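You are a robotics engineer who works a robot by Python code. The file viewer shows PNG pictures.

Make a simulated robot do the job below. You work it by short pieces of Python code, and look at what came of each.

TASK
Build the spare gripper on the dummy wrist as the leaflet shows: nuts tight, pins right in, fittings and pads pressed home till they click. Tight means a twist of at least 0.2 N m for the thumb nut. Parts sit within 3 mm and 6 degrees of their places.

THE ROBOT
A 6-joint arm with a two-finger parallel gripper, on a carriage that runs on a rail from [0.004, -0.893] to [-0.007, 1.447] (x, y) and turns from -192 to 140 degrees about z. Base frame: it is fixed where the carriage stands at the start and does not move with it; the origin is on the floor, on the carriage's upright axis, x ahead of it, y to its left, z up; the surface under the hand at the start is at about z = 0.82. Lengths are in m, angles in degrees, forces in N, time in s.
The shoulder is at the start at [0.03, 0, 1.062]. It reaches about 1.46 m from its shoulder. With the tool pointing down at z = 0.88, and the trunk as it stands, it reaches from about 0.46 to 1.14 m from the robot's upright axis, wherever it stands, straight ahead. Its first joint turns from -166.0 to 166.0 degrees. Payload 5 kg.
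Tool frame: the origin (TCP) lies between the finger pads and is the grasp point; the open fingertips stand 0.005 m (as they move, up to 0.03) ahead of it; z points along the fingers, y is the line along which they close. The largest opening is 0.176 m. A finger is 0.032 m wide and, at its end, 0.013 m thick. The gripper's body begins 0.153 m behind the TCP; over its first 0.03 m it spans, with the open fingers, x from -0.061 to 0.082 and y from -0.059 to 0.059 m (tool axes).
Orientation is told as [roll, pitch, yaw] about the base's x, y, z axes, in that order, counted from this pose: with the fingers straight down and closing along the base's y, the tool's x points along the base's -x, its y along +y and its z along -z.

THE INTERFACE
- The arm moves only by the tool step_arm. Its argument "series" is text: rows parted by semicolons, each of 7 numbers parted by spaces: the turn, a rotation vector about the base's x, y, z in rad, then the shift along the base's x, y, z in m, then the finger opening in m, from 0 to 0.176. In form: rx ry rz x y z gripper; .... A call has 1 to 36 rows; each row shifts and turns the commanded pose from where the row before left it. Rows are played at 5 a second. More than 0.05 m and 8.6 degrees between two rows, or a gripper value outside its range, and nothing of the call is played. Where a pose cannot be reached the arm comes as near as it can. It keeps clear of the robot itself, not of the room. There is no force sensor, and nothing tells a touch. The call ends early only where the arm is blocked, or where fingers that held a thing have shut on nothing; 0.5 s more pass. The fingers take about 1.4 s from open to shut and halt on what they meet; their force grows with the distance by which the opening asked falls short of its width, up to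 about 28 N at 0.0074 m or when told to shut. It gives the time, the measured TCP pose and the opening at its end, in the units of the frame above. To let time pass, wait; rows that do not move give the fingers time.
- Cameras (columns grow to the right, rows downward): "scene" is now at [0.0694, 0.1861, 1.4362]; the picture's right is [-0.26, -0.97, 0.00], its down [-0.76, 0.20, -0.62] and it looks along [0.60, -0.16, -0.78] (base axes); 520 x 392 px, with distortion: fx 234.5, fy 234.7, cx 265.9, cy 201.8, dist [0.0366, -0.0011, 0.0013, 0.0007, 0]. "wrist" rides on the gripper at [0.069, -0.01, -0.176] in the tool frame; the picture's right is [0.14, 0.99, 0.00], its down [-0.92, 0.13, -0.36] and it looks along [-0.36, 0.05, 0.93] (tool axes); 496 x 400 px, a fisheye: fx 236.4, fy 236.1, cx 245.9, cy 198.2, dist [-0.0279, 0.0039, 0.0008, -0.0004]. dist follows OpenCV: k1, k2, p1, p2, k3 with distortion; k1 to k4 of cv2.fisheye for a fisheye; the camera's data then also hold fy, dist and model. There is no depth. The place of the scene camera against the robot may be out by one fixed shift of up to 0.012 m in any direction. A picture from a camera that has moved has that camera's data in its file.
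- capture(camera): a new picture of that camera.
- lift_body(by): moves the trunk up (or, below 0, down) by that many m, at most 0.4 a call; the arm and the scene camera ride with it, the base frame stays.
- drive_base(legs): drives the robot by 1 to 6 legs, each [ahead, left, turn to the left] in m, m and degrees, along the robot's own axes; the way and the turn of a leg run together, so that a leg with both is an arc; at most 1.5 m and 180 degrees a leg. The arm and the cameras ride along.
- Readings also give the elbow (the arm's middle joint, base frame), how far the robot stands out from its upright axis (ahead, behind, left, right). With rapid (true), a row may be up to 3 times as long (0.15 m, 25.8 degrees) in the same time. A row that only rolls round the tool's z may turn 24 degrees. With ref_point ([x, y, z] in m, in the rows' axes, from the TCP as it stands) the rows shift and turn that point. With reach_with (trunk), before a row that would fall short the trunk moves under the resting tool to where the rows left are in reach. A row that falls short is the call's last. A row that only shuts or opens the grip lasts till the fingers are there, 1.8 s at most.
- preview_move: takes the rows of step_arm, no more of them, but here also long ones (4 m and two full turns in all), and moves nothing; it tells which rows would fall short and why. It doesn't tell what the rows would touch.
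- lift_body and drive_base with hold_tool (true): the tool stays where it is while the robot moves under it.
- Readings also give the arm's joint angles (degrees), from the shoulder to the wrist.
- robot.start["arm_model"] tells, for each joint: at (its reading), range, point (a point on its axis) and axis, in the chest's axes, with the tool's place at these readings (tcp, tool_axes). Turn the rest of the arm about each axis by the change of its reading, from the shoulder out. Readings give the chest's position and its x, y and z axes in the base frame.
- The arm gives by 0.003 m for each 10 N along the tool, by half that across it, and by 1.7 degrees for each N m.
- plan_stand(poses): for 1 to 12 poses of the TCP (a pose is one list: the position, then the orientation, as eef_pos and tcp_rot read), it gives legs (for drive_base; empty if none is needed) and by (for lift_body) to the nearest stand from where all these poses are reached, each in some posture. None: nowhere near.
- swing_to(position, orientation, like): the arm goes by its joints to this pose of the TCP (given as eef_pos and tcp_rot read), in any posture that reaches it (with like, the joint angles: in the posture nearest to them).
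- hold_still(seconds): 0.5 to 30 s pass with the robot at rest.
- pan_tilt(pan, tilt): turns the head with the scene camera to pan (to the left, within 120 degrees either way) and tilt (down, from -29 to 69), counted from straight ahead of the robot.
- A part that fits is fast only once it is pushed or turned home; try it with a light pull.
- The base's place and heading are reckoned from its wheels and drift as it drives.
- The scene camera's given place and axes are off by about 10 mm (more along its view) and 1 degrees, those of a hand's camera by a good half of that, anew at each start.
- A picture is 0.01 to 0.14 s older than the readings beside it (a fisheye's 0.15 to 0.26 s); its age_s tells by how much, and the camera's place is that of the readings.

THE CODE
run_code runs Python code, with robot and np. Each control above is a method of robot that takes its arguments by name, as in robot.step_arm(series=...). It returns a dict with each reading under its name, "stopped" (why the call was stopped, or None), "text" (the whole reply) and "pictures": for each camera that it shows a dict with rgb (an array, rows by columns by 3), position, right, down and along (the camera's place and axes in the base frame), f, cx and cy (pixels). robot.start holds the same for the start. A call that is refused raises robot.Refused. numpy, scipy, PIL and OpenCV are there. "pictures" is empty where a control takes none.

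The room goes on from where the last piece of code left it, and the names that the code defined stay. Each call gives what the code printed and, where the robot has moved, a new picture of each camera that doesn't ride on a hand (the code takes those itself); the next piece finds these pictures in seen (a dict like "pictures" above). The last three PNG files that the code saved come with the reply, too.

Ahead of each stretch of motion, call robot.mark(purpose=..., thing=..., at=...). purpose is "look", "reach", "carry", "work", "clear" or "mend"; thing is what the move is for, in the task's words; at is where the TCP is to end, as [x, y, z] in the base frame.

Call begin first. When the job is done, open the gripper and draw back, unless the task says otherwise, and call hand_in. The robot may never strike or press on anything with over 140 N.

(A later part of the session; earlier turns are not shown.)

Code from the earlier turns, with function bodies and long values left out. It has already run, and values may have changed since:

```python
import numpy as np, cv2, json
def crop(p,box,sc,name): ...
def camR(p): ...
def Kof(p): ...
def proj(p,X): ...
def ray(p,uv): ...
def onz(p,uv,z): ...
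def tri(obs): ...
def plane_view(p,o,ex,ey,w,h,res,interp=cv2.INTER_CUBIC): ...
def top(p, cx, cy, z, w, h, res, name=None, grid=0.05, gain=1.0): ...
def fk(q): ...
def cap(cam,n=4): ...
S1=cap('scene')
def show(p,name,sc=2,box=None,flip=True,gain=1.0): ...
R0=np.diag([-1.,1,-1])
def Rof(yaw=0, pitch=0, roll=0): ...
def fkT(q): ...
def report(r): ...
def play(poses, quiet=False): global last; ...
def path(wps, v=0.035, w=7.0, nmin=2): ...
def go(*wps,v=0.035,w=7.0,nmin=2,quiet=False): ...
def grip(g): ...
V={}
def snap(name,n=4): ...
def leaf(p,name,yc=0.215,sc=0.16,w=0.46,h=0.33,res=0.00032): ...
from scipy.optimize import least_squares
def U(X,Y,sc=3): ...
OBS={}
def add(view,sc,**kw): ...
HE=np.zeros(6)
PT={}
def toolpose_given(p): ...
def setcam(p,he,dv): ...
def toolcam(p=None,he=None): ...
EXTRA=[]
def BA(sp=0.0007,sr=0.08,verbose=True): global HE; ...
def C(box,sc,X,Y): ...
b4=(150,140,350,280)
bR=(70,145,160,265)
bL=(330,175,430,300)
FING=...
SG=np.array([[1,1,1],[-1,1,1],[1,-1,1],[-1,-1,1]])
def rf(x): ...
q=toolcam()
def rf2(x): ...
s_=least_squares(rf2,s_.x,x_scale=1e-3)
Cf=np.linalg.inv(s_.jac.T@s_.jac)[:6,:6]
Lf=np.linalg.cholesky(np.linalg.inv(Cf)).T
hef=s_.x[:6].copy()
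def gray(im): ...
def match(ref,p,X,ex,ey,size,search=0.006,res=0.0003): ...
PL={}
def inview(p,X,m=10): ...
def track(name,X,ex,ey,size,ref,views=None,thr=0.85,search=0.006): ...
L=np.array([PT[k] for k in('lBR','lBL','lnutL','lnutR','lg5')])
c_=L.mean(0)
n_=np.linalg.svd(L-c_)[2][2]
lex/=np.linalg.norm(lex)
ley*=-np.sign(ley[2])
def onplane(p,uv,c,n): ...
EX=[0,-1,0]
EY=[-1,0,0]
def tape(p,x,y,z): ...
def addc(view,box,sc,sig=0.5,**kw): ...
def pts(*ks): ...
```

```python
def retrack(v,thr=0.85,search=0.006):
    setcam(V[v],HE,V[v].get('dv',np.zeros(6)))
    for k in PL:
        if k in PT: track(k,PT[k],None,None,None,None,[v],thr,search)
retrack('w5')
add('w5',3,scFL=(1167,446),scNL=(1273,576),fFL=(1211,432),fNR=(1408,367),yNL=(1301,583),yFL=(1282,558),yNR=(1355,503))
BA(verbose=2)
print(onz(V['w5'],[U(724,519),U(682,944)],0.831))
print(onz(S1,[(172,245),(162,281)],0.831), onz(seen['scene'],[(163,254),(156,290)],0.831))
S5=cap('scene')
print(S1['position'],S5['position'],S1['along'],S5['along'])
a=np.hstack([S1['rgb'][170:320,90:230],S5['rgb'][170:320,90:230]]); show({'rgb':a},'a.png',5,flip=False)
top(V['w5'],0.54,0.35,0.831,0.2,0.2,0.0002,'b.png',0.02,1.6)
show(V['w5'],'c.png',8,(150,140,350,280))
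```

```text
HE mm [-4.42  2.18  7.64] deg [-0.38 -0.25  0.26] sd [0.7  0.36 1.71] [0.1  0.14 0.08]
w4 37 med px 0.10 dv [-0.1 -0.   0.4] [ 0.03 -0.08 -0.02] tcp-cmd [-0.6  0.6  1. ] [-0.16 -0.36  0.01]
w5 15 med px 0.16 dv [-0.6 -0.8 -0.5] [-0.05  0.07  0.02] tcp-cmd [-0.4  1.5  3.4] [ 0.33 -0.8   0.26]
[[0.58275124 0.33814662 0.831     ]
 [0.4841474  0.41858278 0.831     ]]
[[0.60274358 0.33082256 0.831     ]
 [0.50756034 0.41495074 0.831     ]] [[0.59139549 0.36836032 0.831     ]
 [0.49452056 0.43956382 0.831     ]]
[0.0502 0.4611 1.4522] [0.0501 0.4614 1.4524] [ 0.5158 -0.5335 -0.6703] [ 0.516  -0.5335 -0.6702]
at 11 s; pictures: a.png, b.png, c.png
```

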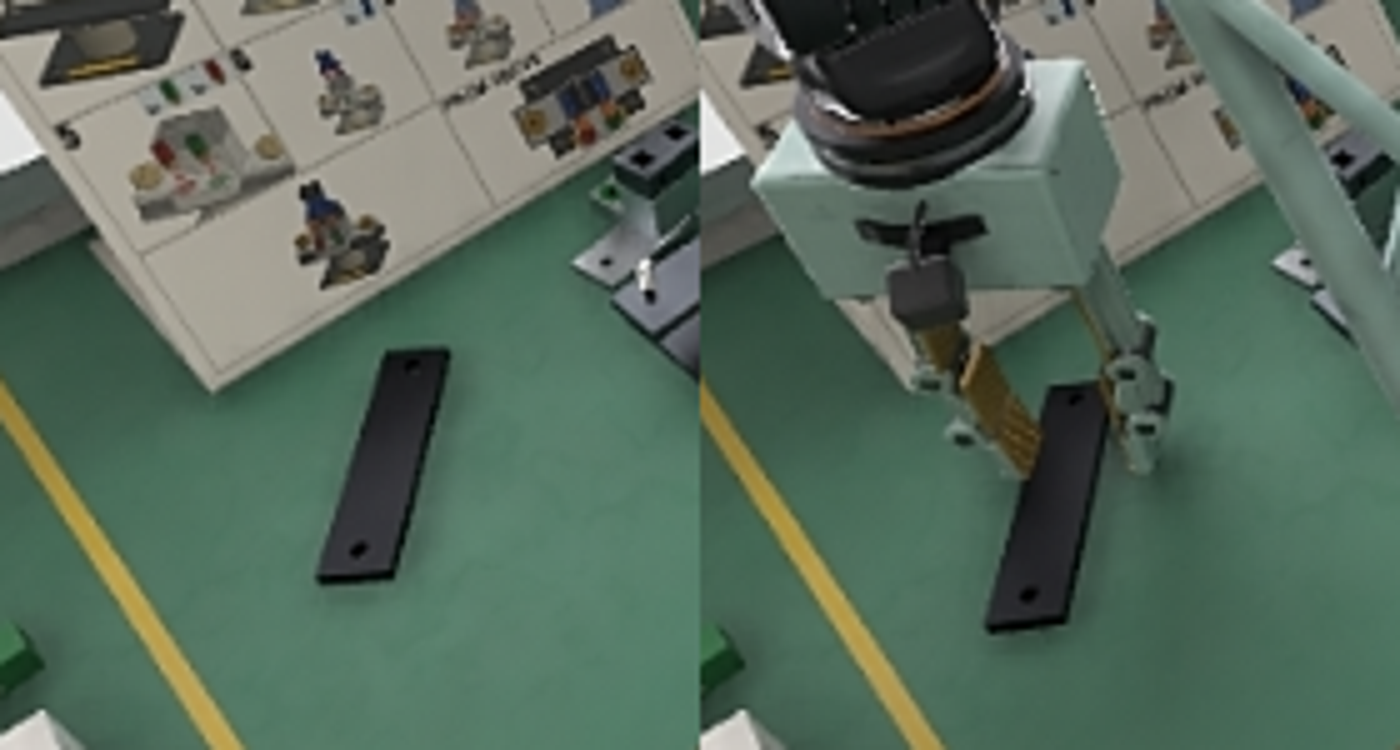

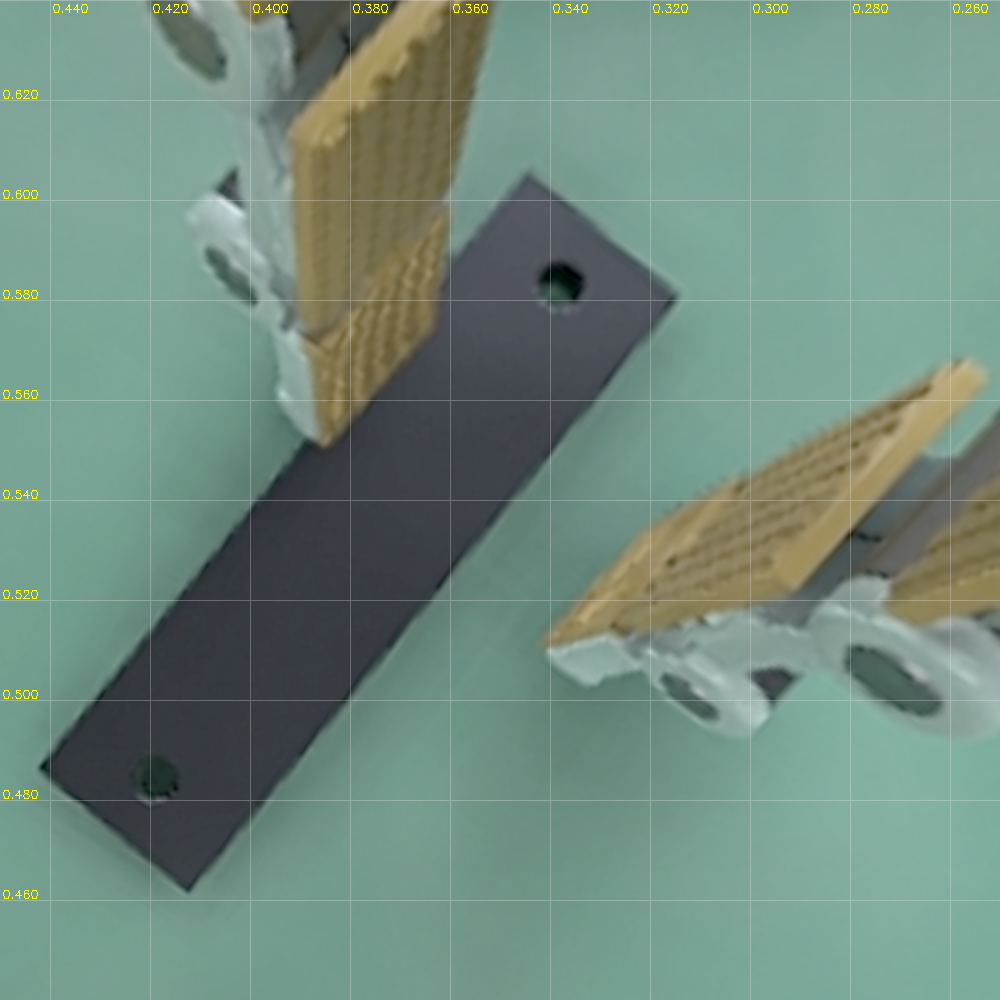

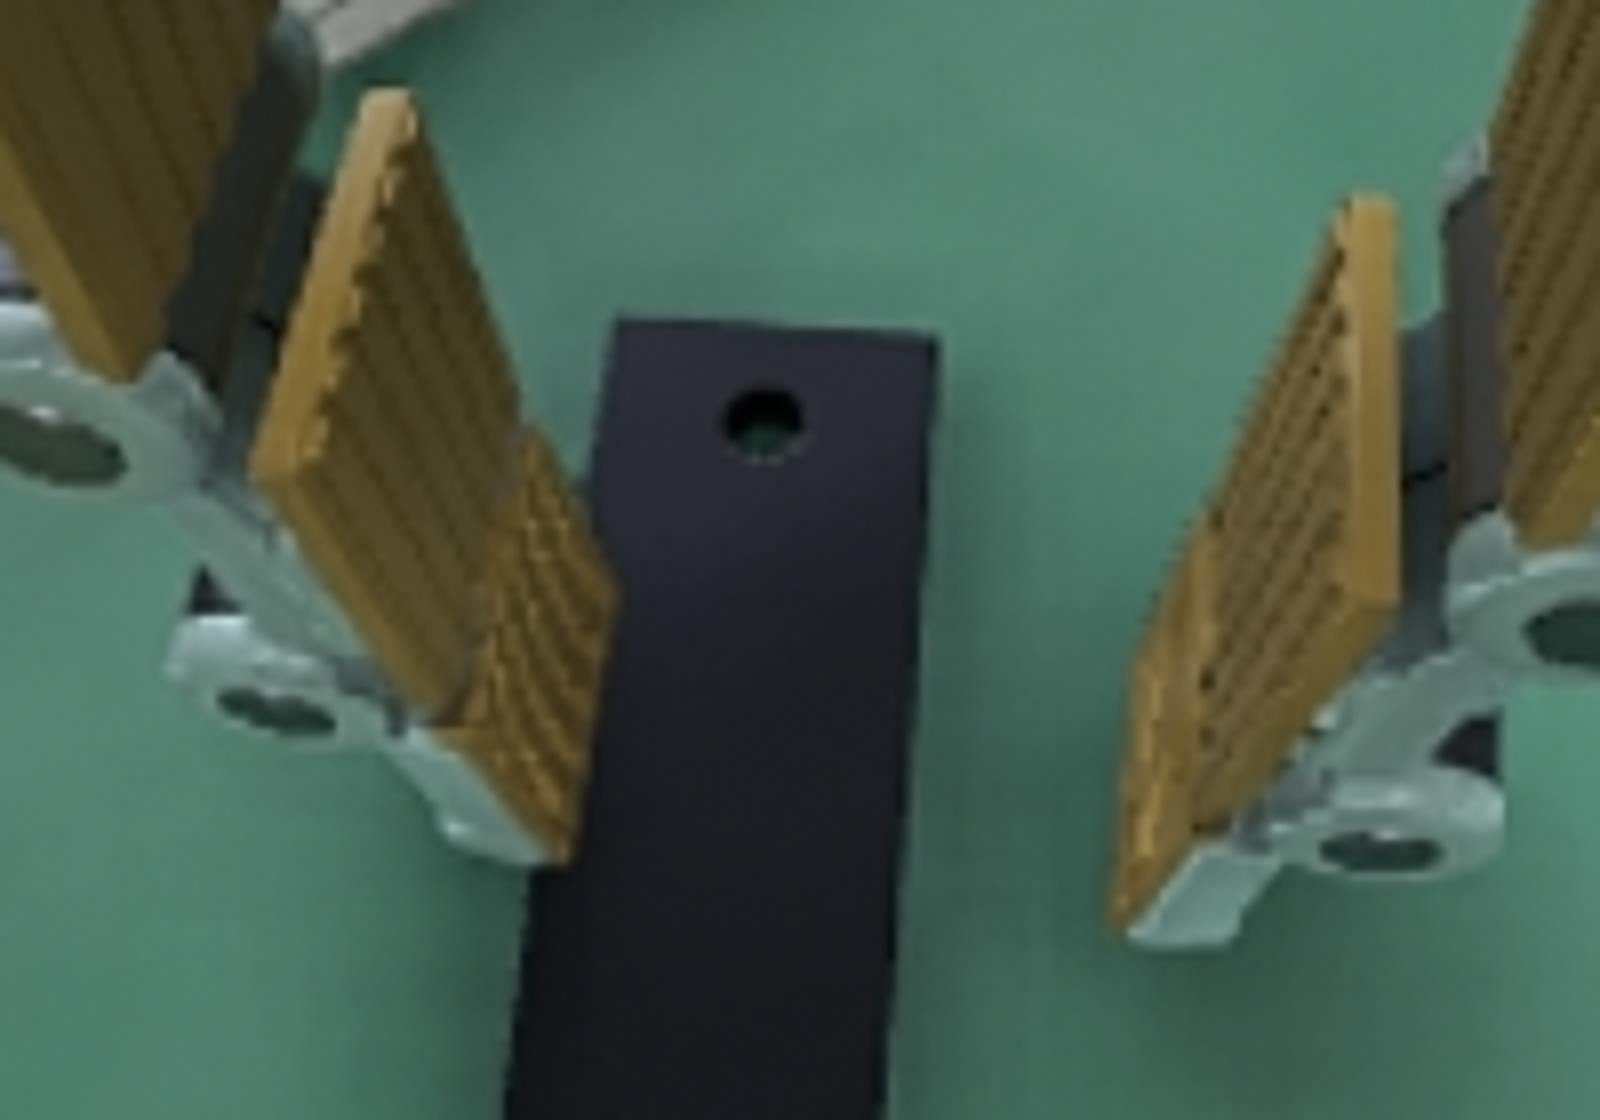

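```python
for k in('shF','shN'): pass
robot.mark(purpose='mend',thing='spacer plate',at=[0.534,0.3775,0.866])
go(([0.544,0.3515,0.866],None,None),([0.540,0.362,0.871],-41,None),([0.534,0.3775,0.866],-39.2,None),v=0.015)
snap('w6'); retrack('w6'); BA(verbose=1)
def tooltop(p,z,w,h,res,name=None,cx=0,cy=0,grid=0.01,gain=1.0):
    # view of the tool-frame plane z; up = tool -x, left = tool +y (as the flipped hand picture)
    q=toolcam(p); q['position']=R0@q['position']; 
    for k in('right','down','along'): q[k]=R0@q[k]
    return top(q,cx,cy,-z,w,h,res,name,grid,gain)
tooltop(V['w6'],V['w6']['tp'][2]-0.831,0.12,0.2,0.0002,'a.png',gain=1.6)
```

```text
t 12.8 cmd [0.534  0.3775 0.866 ] | eef-cmd mm [-1.   0.1 -1.1] fk-cmd [ 0.3  0.6 -0.8] rot err [-0.18  0.18 -0.12] rot [-0.4, 0.1, -39.4] gap 0.0596 q [-6.1, 25.3, 0.0, 136.2, -0.5, 18.7, 45.9] trunk -0.029 stopped None
HE mm [-4.58  2.19  7.96] deg [-0.39 -0.24  0.27] sd [0.68 0.36 1.67] [0.1  0.13 0.08]
w6 7 med px 0.05 dv [-0.4 -0.1 -0.3] [ 0.01  0.01 -0.02] tcp-cmd [ 0.9  1.8 -0.6] [-0.2   0.19 -0.15]
at 13 s; pictures: scene, a.png
```

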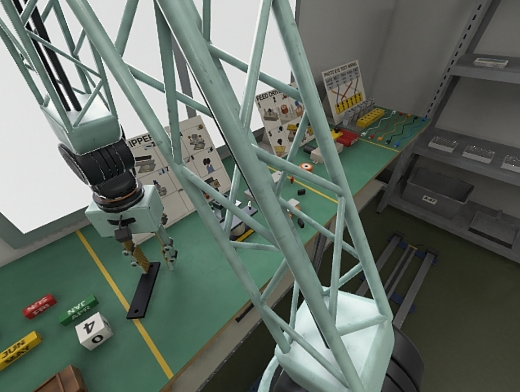

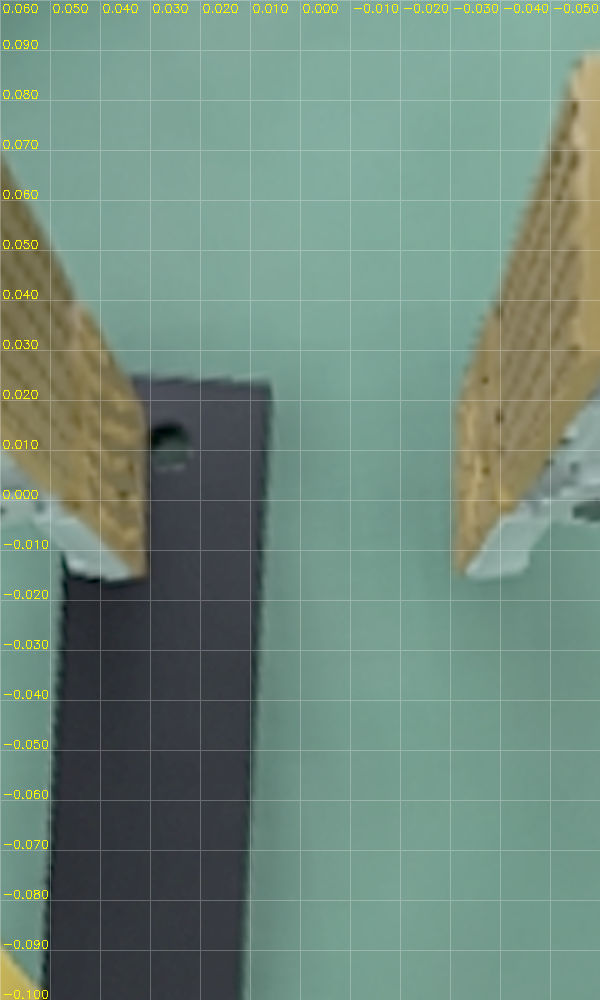

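```python
import time
time.sleep(1.5)
p=cap('wrist'); 
print(np.abs(p['rgb'].astype(int)-V['w6']['rgb']).max(), (np.abs(p['rgb'].astype(int)-V['w6']['rgb']).max(2)>25).sum())
q=dict(V['w6']); q['rgb']=p['rgb']
top(V['w6'],0.51,0.43,0.831,0.2,0.2,0.00025,'a.png',0.02,1.6)
top(q,0.51,0.43,0.831,0.2,0.2,0.00025,'b.png',0.02,1.6)
```

```text
12 0
at 13 s; pictures: a.png, b.png
```

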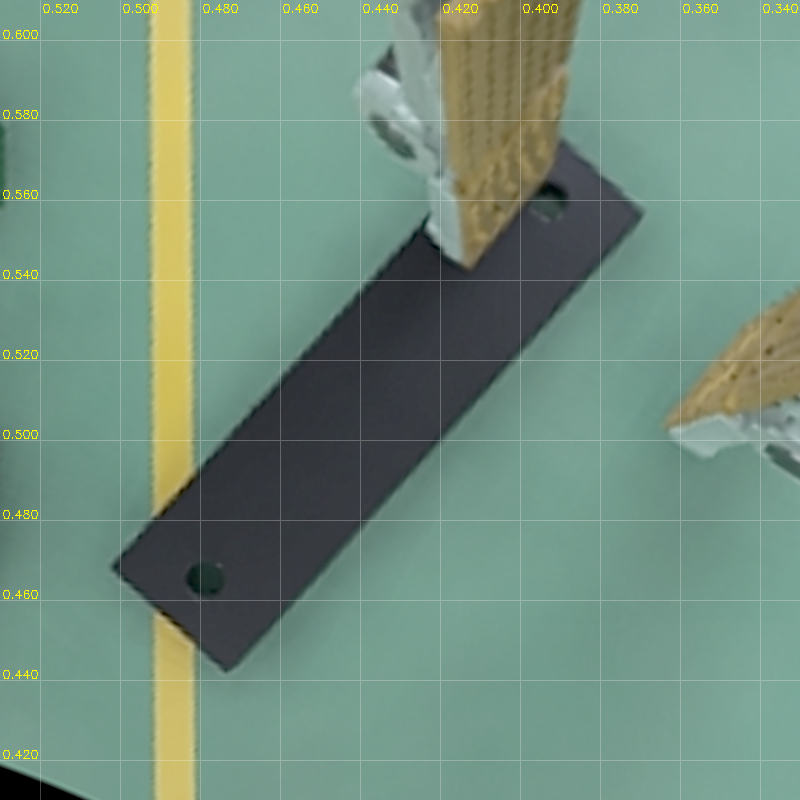

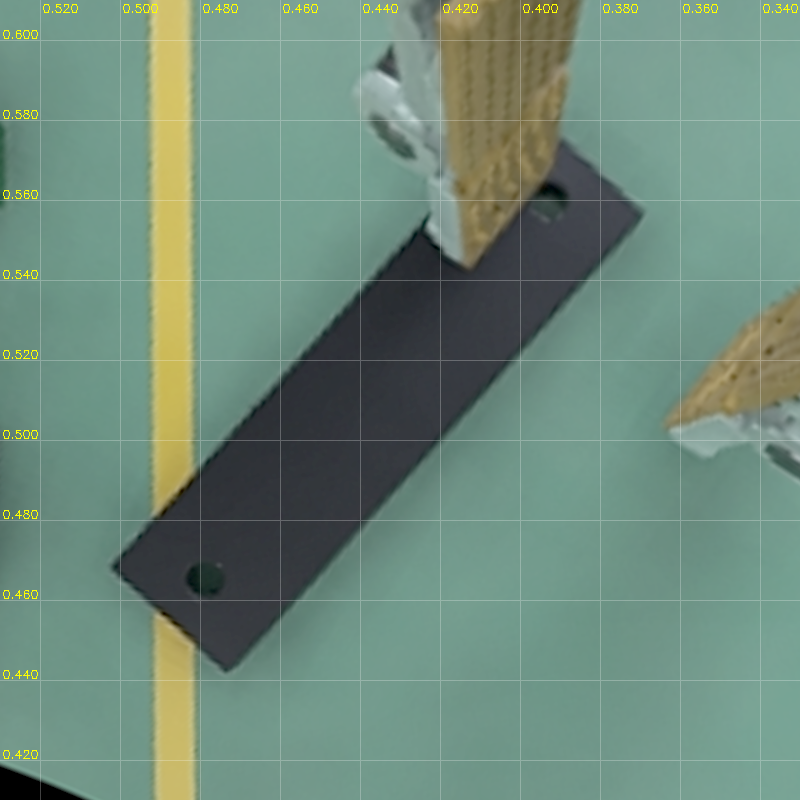

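```python
robot.mark(purpose='reach',thing='spacer plate',at=[0.5126,0.4345,0.853])
go(([0.524,0.405,0.873],-41,None),([0.5126,0.4345,0.866],-42.3,None),v=0.02)
snap('w7'); retrack('w7'); BA(verbose=1)
Y,sc=match(V['w6'],V['w7'],[0.4655,0.4787,0.831],EX,EY,0.045); print(Y,sc)
if sc>0.9 and np.linalg.norm(Y-[0.4655,0.4787,0.831])<0.003:
    go(([0.5126,0.4345,0.8535],None,None),v=0.01)
    grip(0.02)
    snap('w8'); retrack('w8'); BA(verbose=1)
k=list(V)[-1]
tooltop(V[k],V[k]['tp'][2]-0.831,0.12,0.2,0.0002,'a.png',gain=1.6); show(V[k],'b.png',8,(150,140,350,280))
```

```text
t 14.4 cmd [0.5126 0.4345 0.866 ] | eef-cmd mm [-1.5  1.6 -1.5] fk-cmd [-0.9  1.1 -1.9] rot err [-0.03 -0.01  0.2 ] rot [-0.1, -0.1, -42.0] gap 0.0596 q [-12.9, 24.8, 0.0, 137.9, -0.1, 17.3, 55.1] trunk -0.029 stopped None
HE mm [-4.36  2.15  7.72] deg [-0.39 -0.28  0.25] sd [0.66 0.36 1.66] [0.1  0.13 0.08]
w7 5 med px 0.07 dv [0.5 0.1 0.6] [-0.03 -0.02  0.02] tcp-cmd [-0.3  2.4 -1.1] [-0.05 -0.05  0.2 ]
[0.46520669 0.47887434 0.831     ] 0.9487736
t 15.3 cmd [0.5126 0.4345 0.8535] | eef-cmd mm [-0.5  0.5 -1.8] fk-cmd [-0.6 -0.9 -1.9] rot err [0.07 0.02 0.21] rot [0.0, 0.0, -42.0] gap 0.0596 q [-12.6, 26.1, 0.0, 138.3, 0.3, 15.6, 54.4] trunk -0.029 stopped None
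t 16.1 cmd [0.5126 0.4345 0.8535] | eef-cmd mm [-0.4  0.5 -2.1] fk-cmd [-0.6 -0.9 -1.9] rot err [0.07 0.02 0.11] rot [0.0, 0.0, -42.0] gap 0.0399 q [-12.6, 26.1, 0.0, 138.3, 0.3, 15.6, 54.5] trunk -0.029 stopped None
HE mm [-4.38  2.15  7.63] deg [-0.39 -0.27  0.25] sd [0.65 0.36 1.65] [0.1  0.13 0.08]
w8 4 med px 0.08 dv [ 0.2  0.4 -0.2] [0.01 0.01 0.02] tcp-cmd [-0.1  0.8 -1. ] [0.04 0.03 0.16]
at 16 s; pictures: scene, a.png, b.png
```

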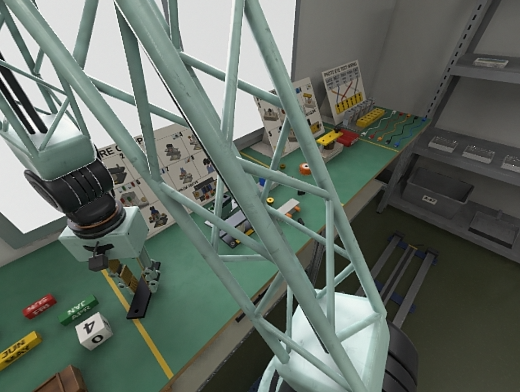

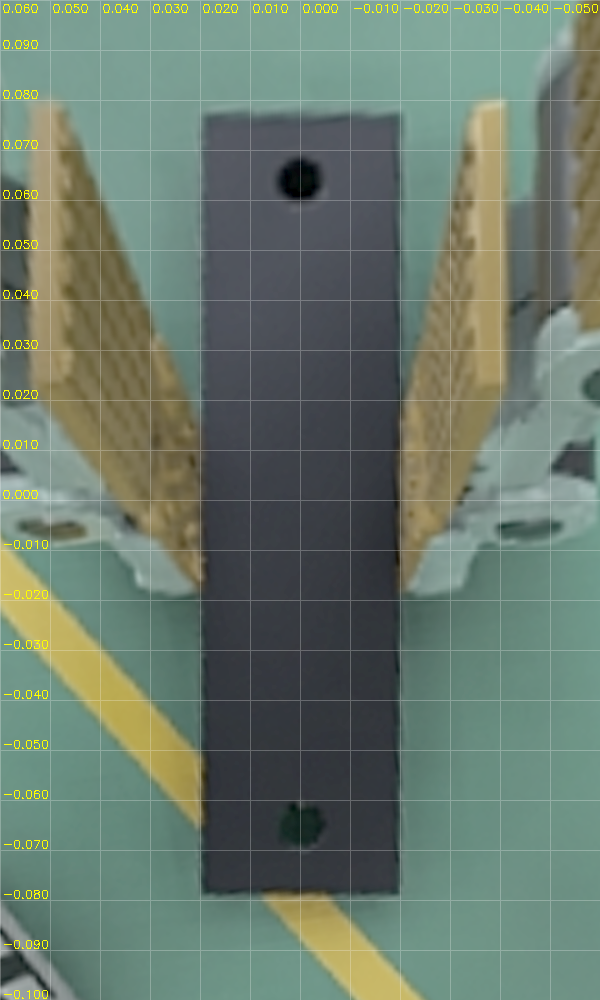

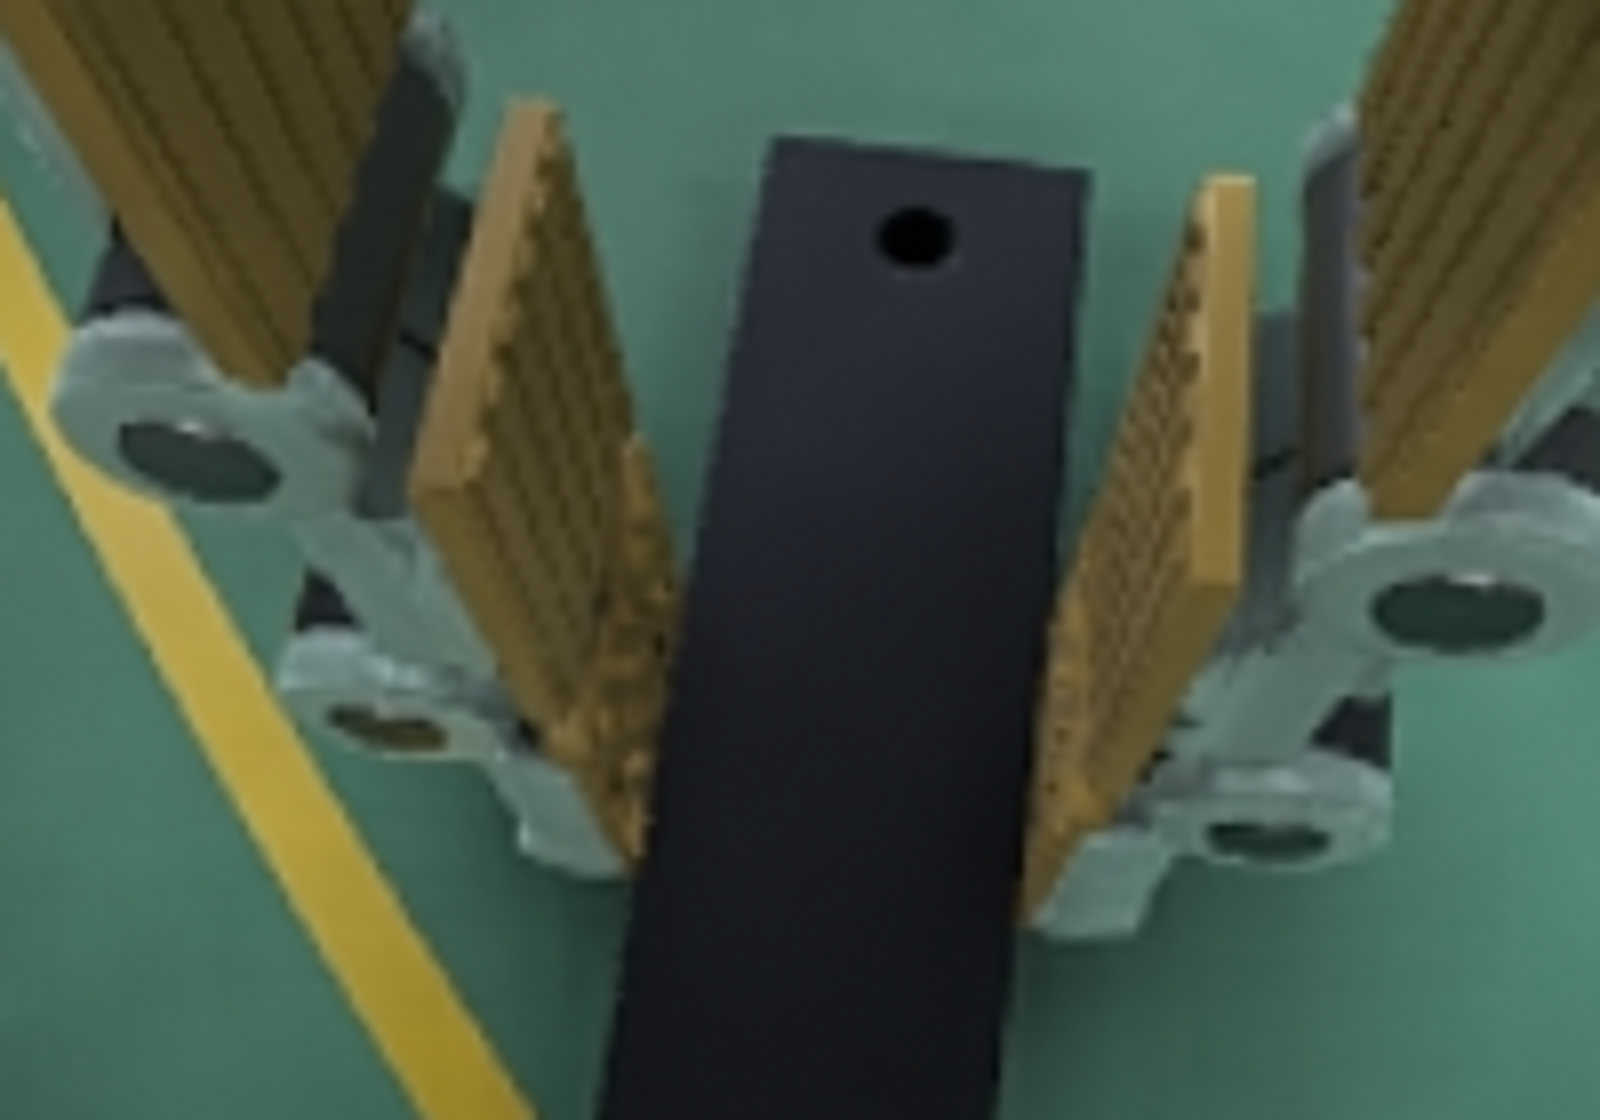

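```python
def hyp(pos,e,p=None):
    q=toolcam(p); R=Rof(*np.r_[e,0,0][:3]); q['position']=np.array(pos)+R@q['position']
    for k in('right','down','along'): q[k]=R@q[k]
    return q
im=V['w8']['rgb'].copy()
for i,(pos,e) in enumerate([([0.51,0.27,0.975],-60),([0.52,0.22,0.975],-65),([0.49,0.33,0.98],-90)]):
    for u in proj(hyp(pos,e),[PT[k] for k in('stL','stR','sbL','sbR','fFL','fFR','fNR')]): cv2.circle(im,tuple(int(a) for a in u),2,[(255,0,0),(0,0,255),(255,255,0)][i],-1)
show({'rgb':im},'a.png',2)
```

```text
at 16 s; pictures: a.png
```

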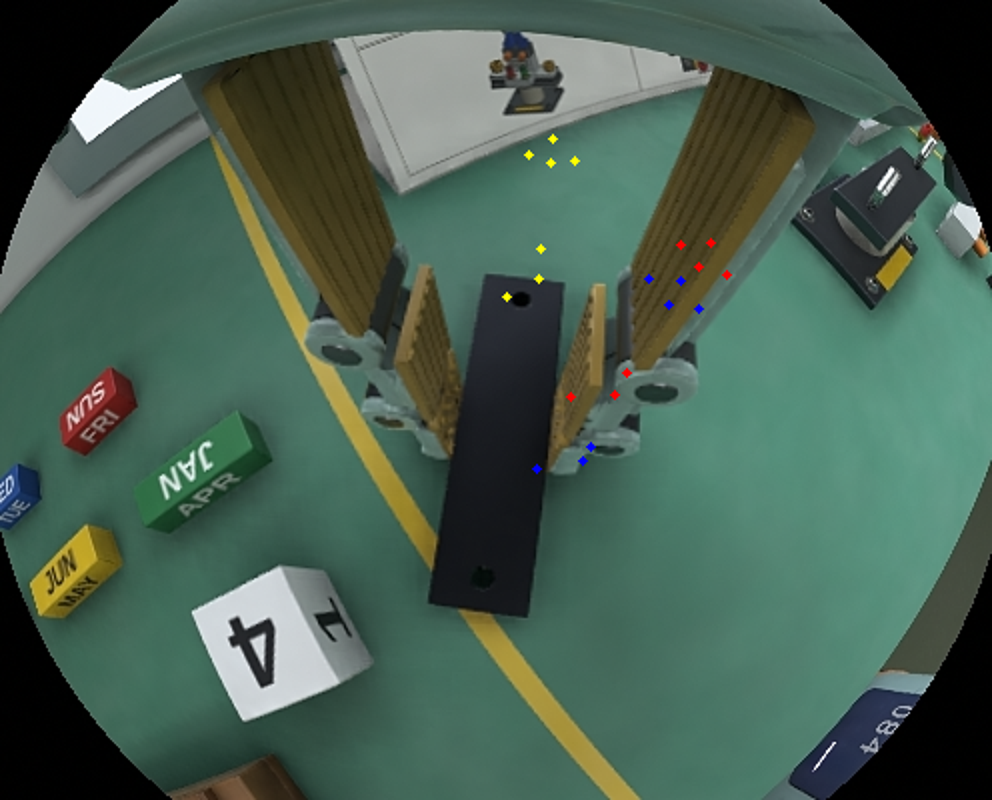

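```python
robot.mark(purpose='carry',thing='spacer plate',at=[0.4834,0.1298,0.911])
go(([0.510,0.428,0.885],-48,None),([0.486,0.33,0.965],-90,None))
snap('w9'); retrack('w9'); show(V['w9'],'a.png',3); show(V['w9'],'b.png',10,(170,250,280,360))
```

```text
t 18.4 cmd [0.486 0.33  0.965] | eef-cmd mm [ 0.6 -0.4 -1. ] fk-cmd [-0.8 -1.9 -0.7] rot err [-0.01  0.01  0.  ] rot [0.1, 0.0, -89.9] gap 0.0399 q [-0.4, 12.8, 0.0, 137.9, 0.0, 29.3, 90.4] trunk -0.029 stopped None
at 18 s; pictures: scene, a.png, b.png
```

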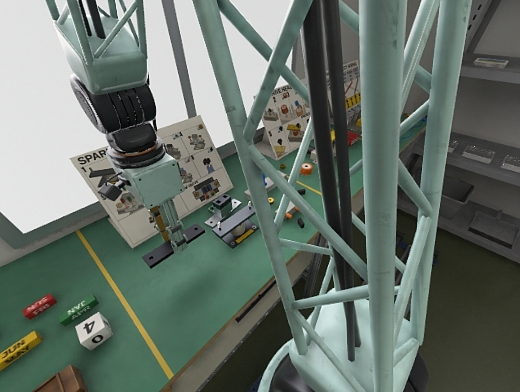

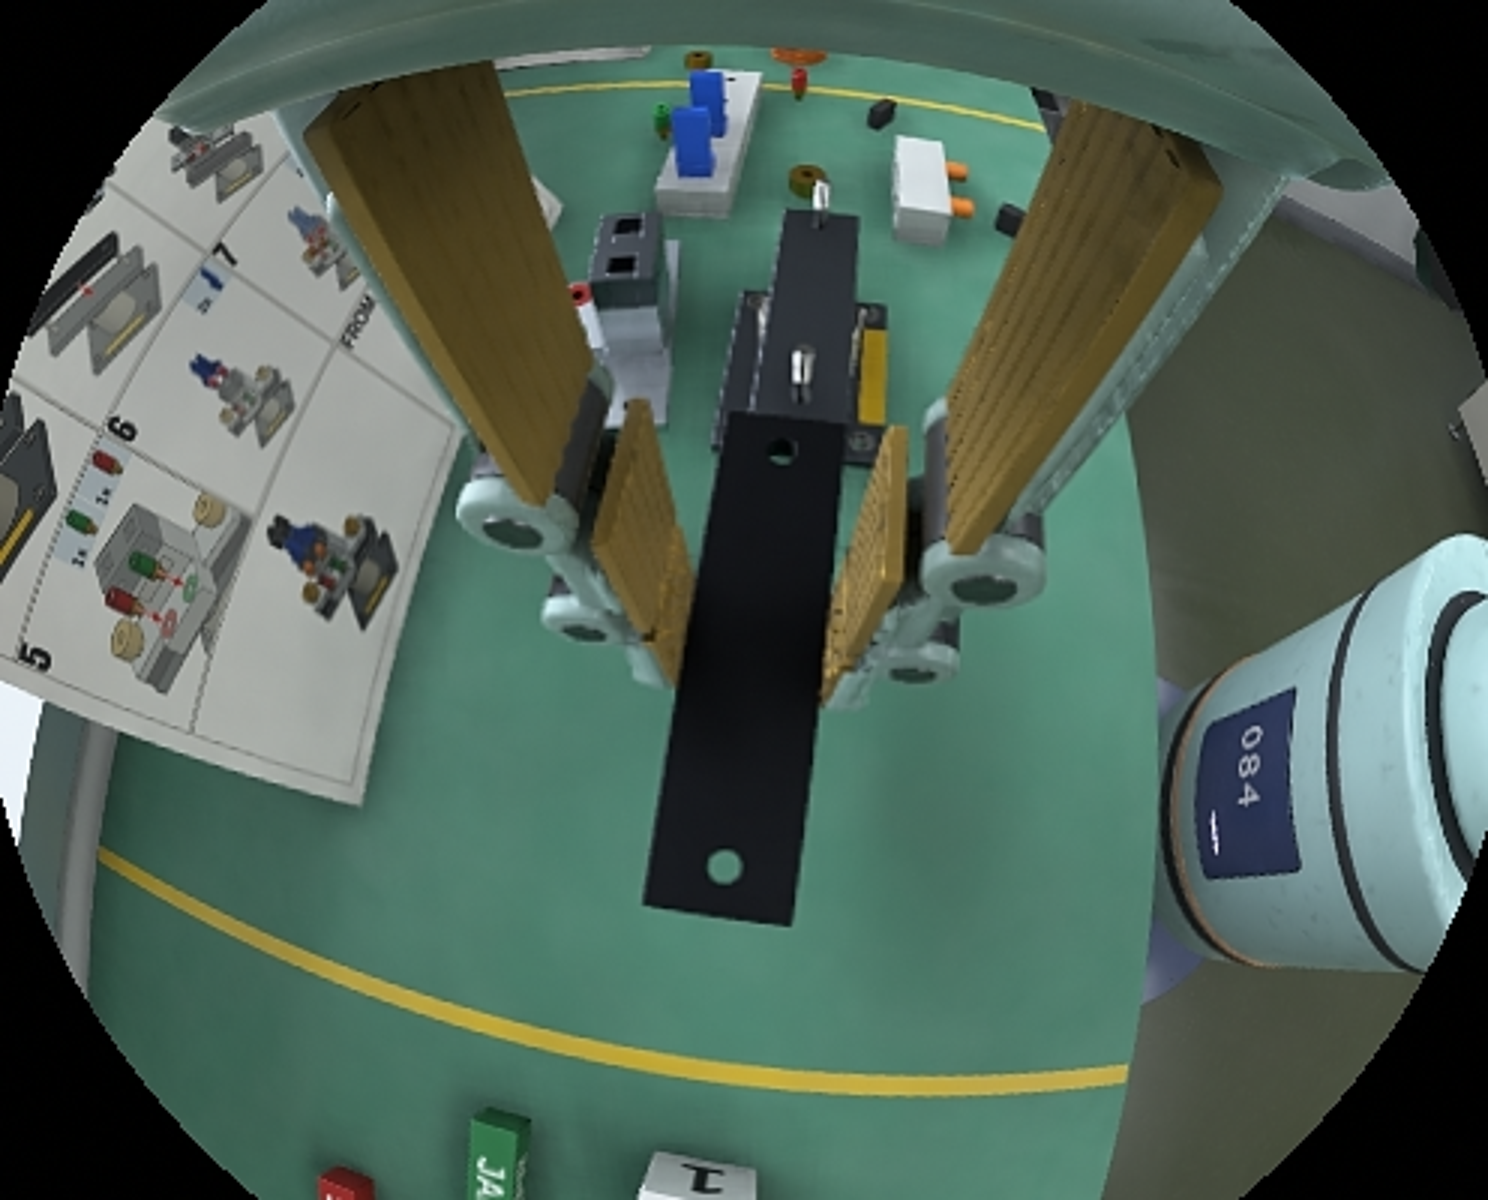

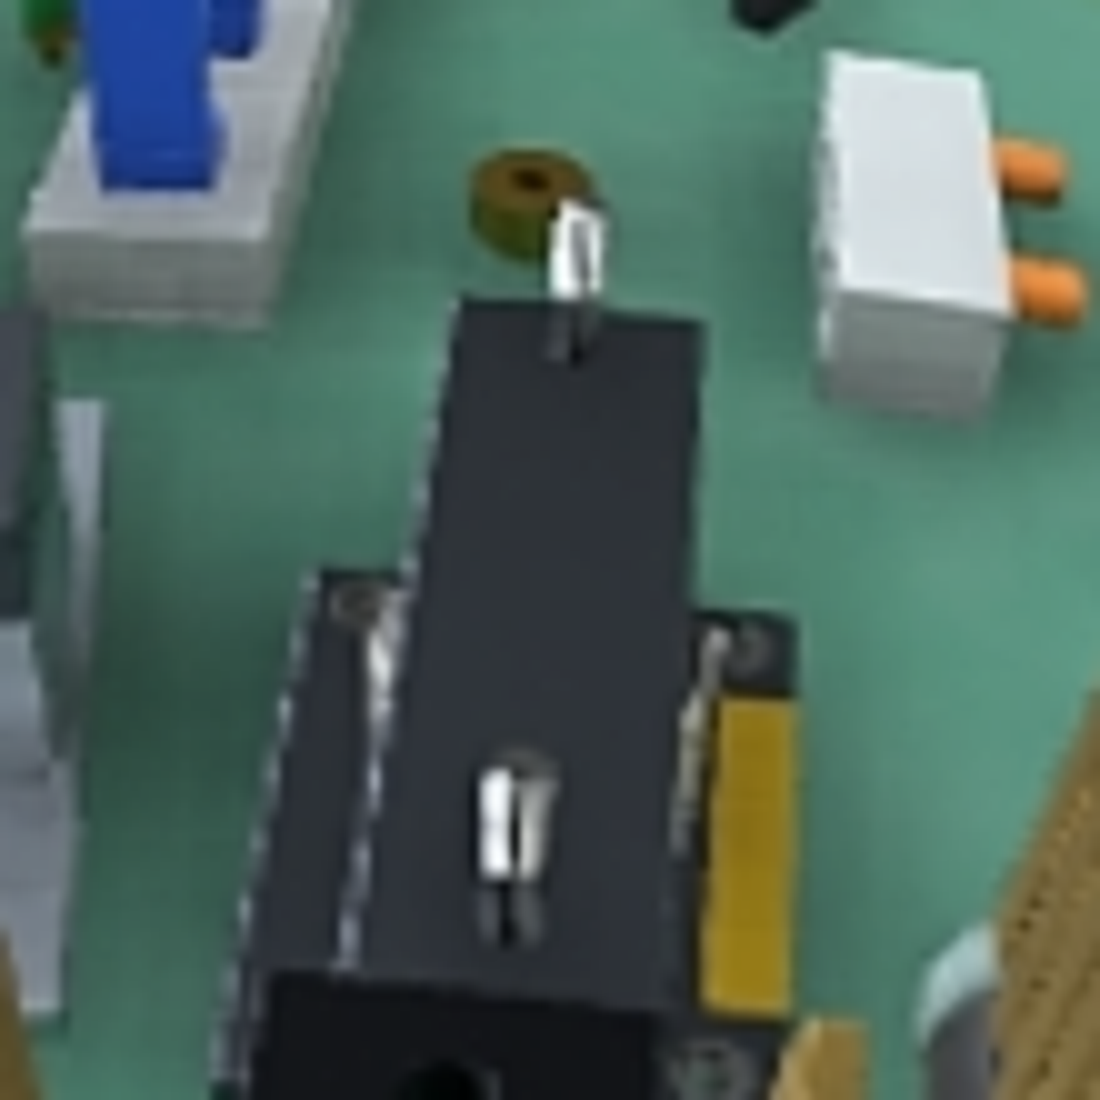

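```python
addc('w9',(170,250,280,360),10,fFR=(460,298),fNR=(707,320),stR=(582,208),stL=(519,772),sbL=(509,925),sbR=(570,350),nutA=(531,179),yNL=(789,1018),yFL=(700,1008),yNR=(797,703),yFR=(718,697),scFR=(358,602),scNR=(740,648),scNL=(712,1070))
add('w9',3,lBL=(361,804))
BA(verbose=1); pts('stL','stR','sbL','sbR','fFL','fFR','fNR','scFL','scFR','scNL','yNL','yFL','yNR')
go(([0.4835,0.20,0.962],None,None),([0.4835,0.1292,0.951],-89.85,None))
snap('w10'); retrack('w10'); show(V['w10'],'a.png',3); 
tooltop(V['w10'],0.0215,0.05,0.04,0.00005,'b.png',cx=-0.065,gain=1.8,grid=0.005)
top(V['w10'],0.483,0.13,0.831,0.16,0.12,0.00015,'c.png',0.01,1.4)
```

```text
HE mm [-5.16  2.61  8.23] deg [-0.26 -0.12  0.3 ] sd [0.54 0.3  1.41] [0.08 0.09 0.07]
w9 34 med px 0.12 dv [-0.8  0.1  0.4] [ 0.08 -0.   -0.05] tcp-cmd [ 1.1 -1.1 -0.2] [-0.02 -0.09 -0.06]
stL [0.4843 0.1945 0.9133] 4 max px 1.61
stR [0.4848 0.0654 0.9122] 3 max px 0.28
sbL [0.4837 0.1942 0.8818] 3 max px 0.36
sbR [0.4848 0.0663 0.8836] 3 max px 1.24
fFL [0.5045 0.2104 0.8786] 4 max px 1.46
fFR [0.5052 0.0509 0.8796] 4 max px 0.89
fNR [0.4632 0.0493 0.8789] 4 max px 1.10
scFL [0.5168 0.1785 0.8293] 4 max px 0.53
scFR [0.5176 0.0824 0.8299] 4 max px 0.74
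scNL [0.4501 0.1722 0.8227] 3 max px 0.27
yNL [0.4376 0.1573 0.82  ] 3 max px 0.47
yFL [0.4518 0.159  0.8213] 3 max px 0.49
yNR [0.4376 0.0815 0.8177] 3 max px 0.77
t 20.4 cmd [0.4835 0.1292 0.951 ] | eef-cmd mm [ 0.9  1.8 -0.7] fk-cmd [-0.6  0.1 -0.7] rot err [ 0.   -0.11 -0.03] rot [0.0, 0.1, -89.8] gap 0.0399 q [23.3, 16.4, 0.0, 134.5, 0.1, 29.0, 66.5] trunk -0.029 stopped None
at 20 s; pictures: scene, a.png, b.png, c.png
```

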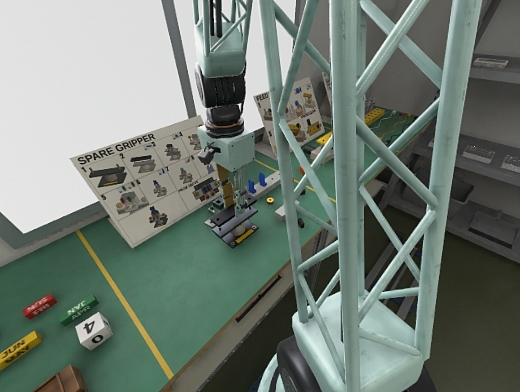

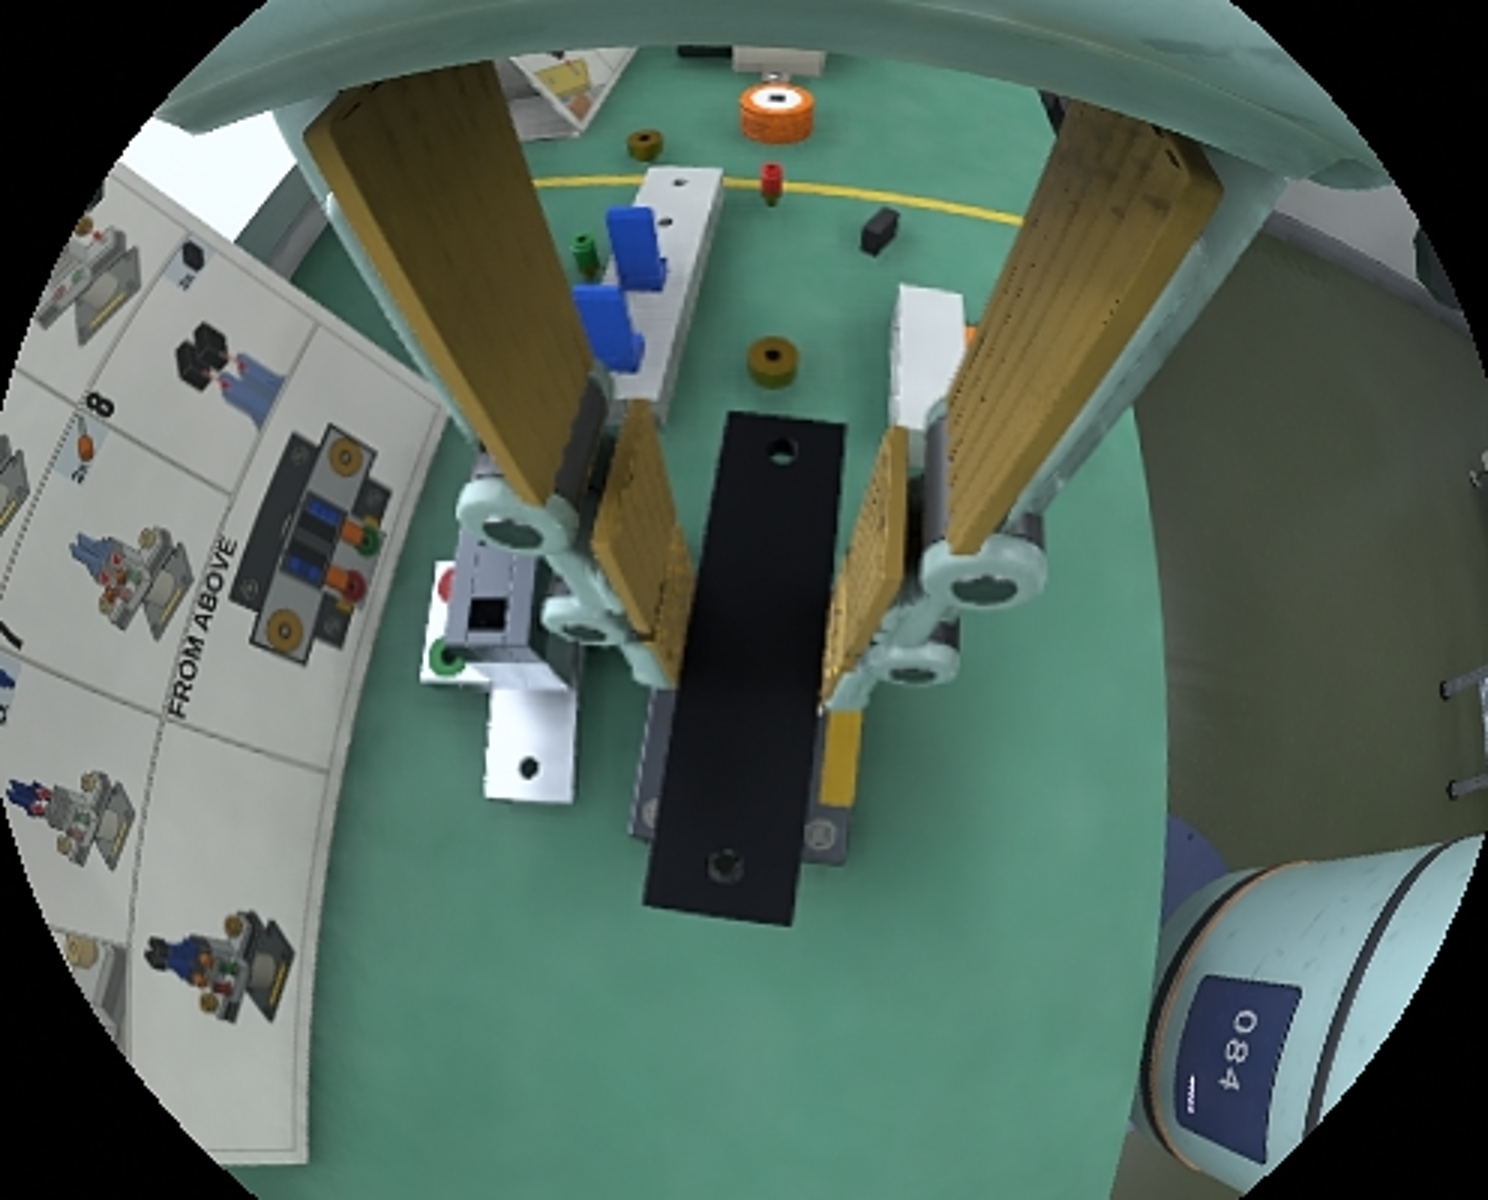

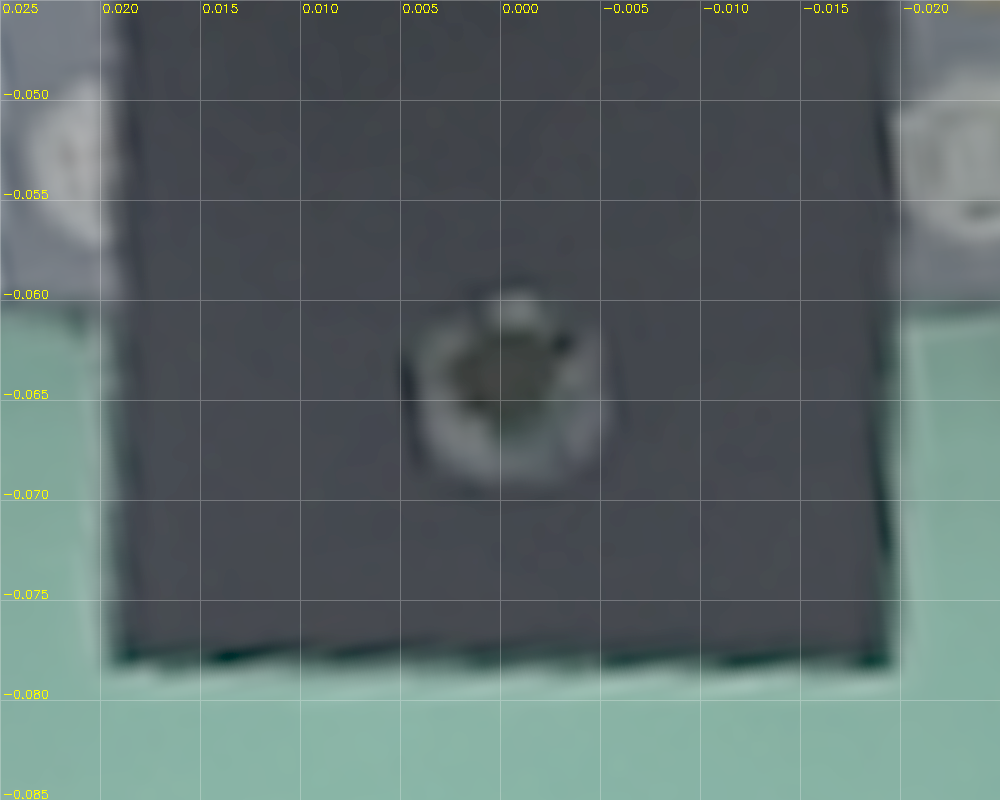

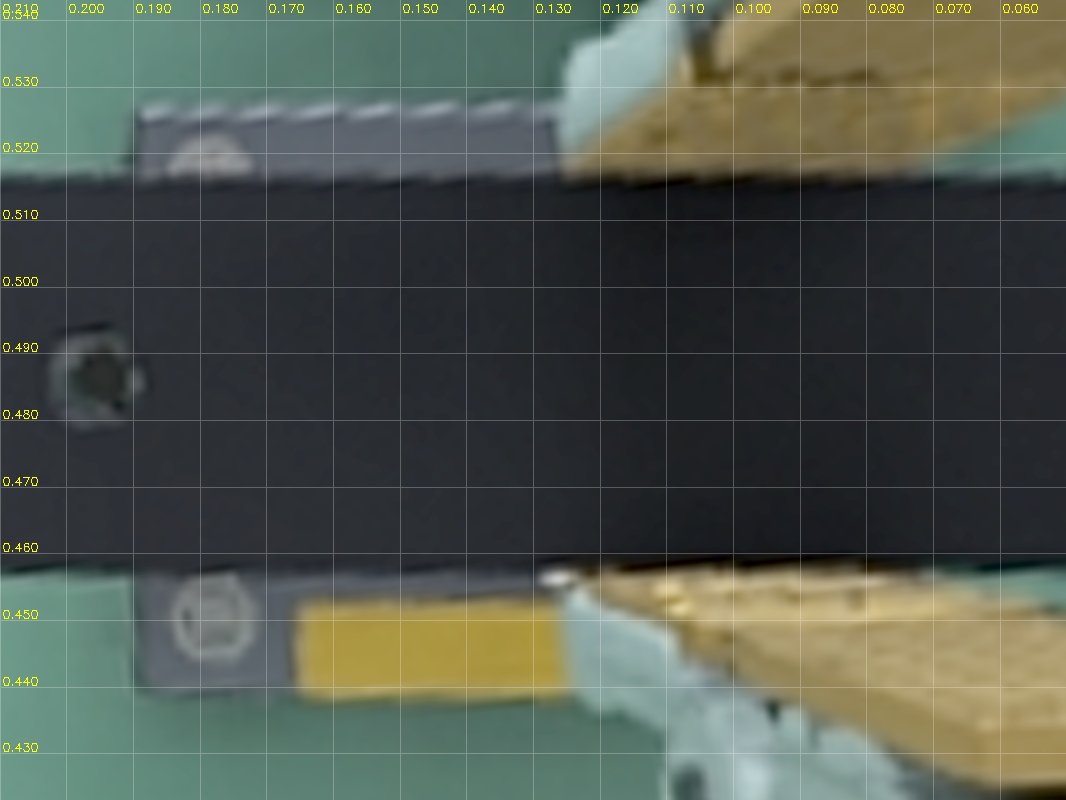

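```python
add('w10',3,nutA=(773,355),nutB=(644,138),rh3=(665,222),rh4=(680,183),gtop=(582,239),bhL=(528,767),scNL=(821,834),yNL=(852,807),yFL=(820,804),lBL=(308,1162),stL=(725,863))
OBS['gp'].pop('w10',None);OBS['rp'].pop('w10',None)
BA(verbose=2); pts('stL','stR','sbL','sbR','fFL','fFR','fNR','scFL','scFR','scNL','yNL','yFL','yNR','nutA','nutB','bhL','bhR','gp','rp')
def t2b(v,x): return V[v]['tp']+np.array(x)@V[v]['tR'].T
def b2t(v,X): return (np.array(X)-V[v]['tp'])@V[v]['tR']
def ontool(uv,z): return onz(toolcam(),uv,z)
hN=ontool(U(724,867),0.0215); hF=ontool(C(b4,8,916,238),0.0215); print(hN,hF,t2b('w10',[hN,hF]))
```

```text
HE mm [-5.67  3.    8.07] deg [-0.16  0.04  0.37] sd [0.46 0.26 1.28] [0.07 0.07 0.07]
w9 34 med px 0.07 dv [-0.8  0.2  0.6] [ 0.03 -0.   -0.04] tcp-cmd [ 1.  -1.  -0.1] [-0.07 -0.09 -0.05]
w10 31 med px 0.16 dv [ 0.2 -0.5 -0.1] [ 0.1  -0.02 -0.11] tcp-cmd [-0.   1.2  0.1] [ 0.11 -0.07 -0.05]
stL [0.484  0.1945 0.9132] 5 max px 1.39
stR [0.4844 0.0658 0.9122] 3 max px 0.28
sbL [0.4834 0.1944 0.8818] 3 max px 0.41
sbR [0.4842 0.0664 0.8834] 3 max px 1.30
fFL [0.5044 0.2105 0.8789] 4 max px 1.28
fFR [0.5047 0.051  0.8795] 4 max px 0.87
fNR [0.4627 0.0496 0.879 ] 4 max px 0.84
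scFL [0.5164 0.1784 0.8295] 4 max px 0.53
scFR [0.5171 0.0824 0.8299] 4 max px 0.61
scNL [0.4502 0.1776 0.8288] 4 max px 0.54
yNL [0.4384 0.165  0.8284] 4 max px 0.96
yFL [0.4519 0.1652 0.8279] 4 max px 0.63
yNR [0.4374 0.0848 0.8205] 3 max px 0.79
nutA [ 0.4978 -0.0519  0.8393] 5 max px 0.19
nutB [ 0.6167 -0.2658  0.8398] 3 max px 0.45
bhL [0.5752 0.1688 0.8284] 3 max px 0.27
bhR [0.593  0.0423 0.8271] 2 max px 0.07
gp [0.62   0.1279 0.8385] 3 max px 0.10
rp [0.6249 0.0941 0.8388] 3 max px 0.04
[ 0.06483645 -0.00022213  0.0215    ] [-0.06344742 -0.00015838  0.0215    ] [[0.48314012 0.19525104 0.92969635]
 [0.48343661 0.06696774 0.92944609]]
at 20 s; pictures: none, as the robot has not moved
```

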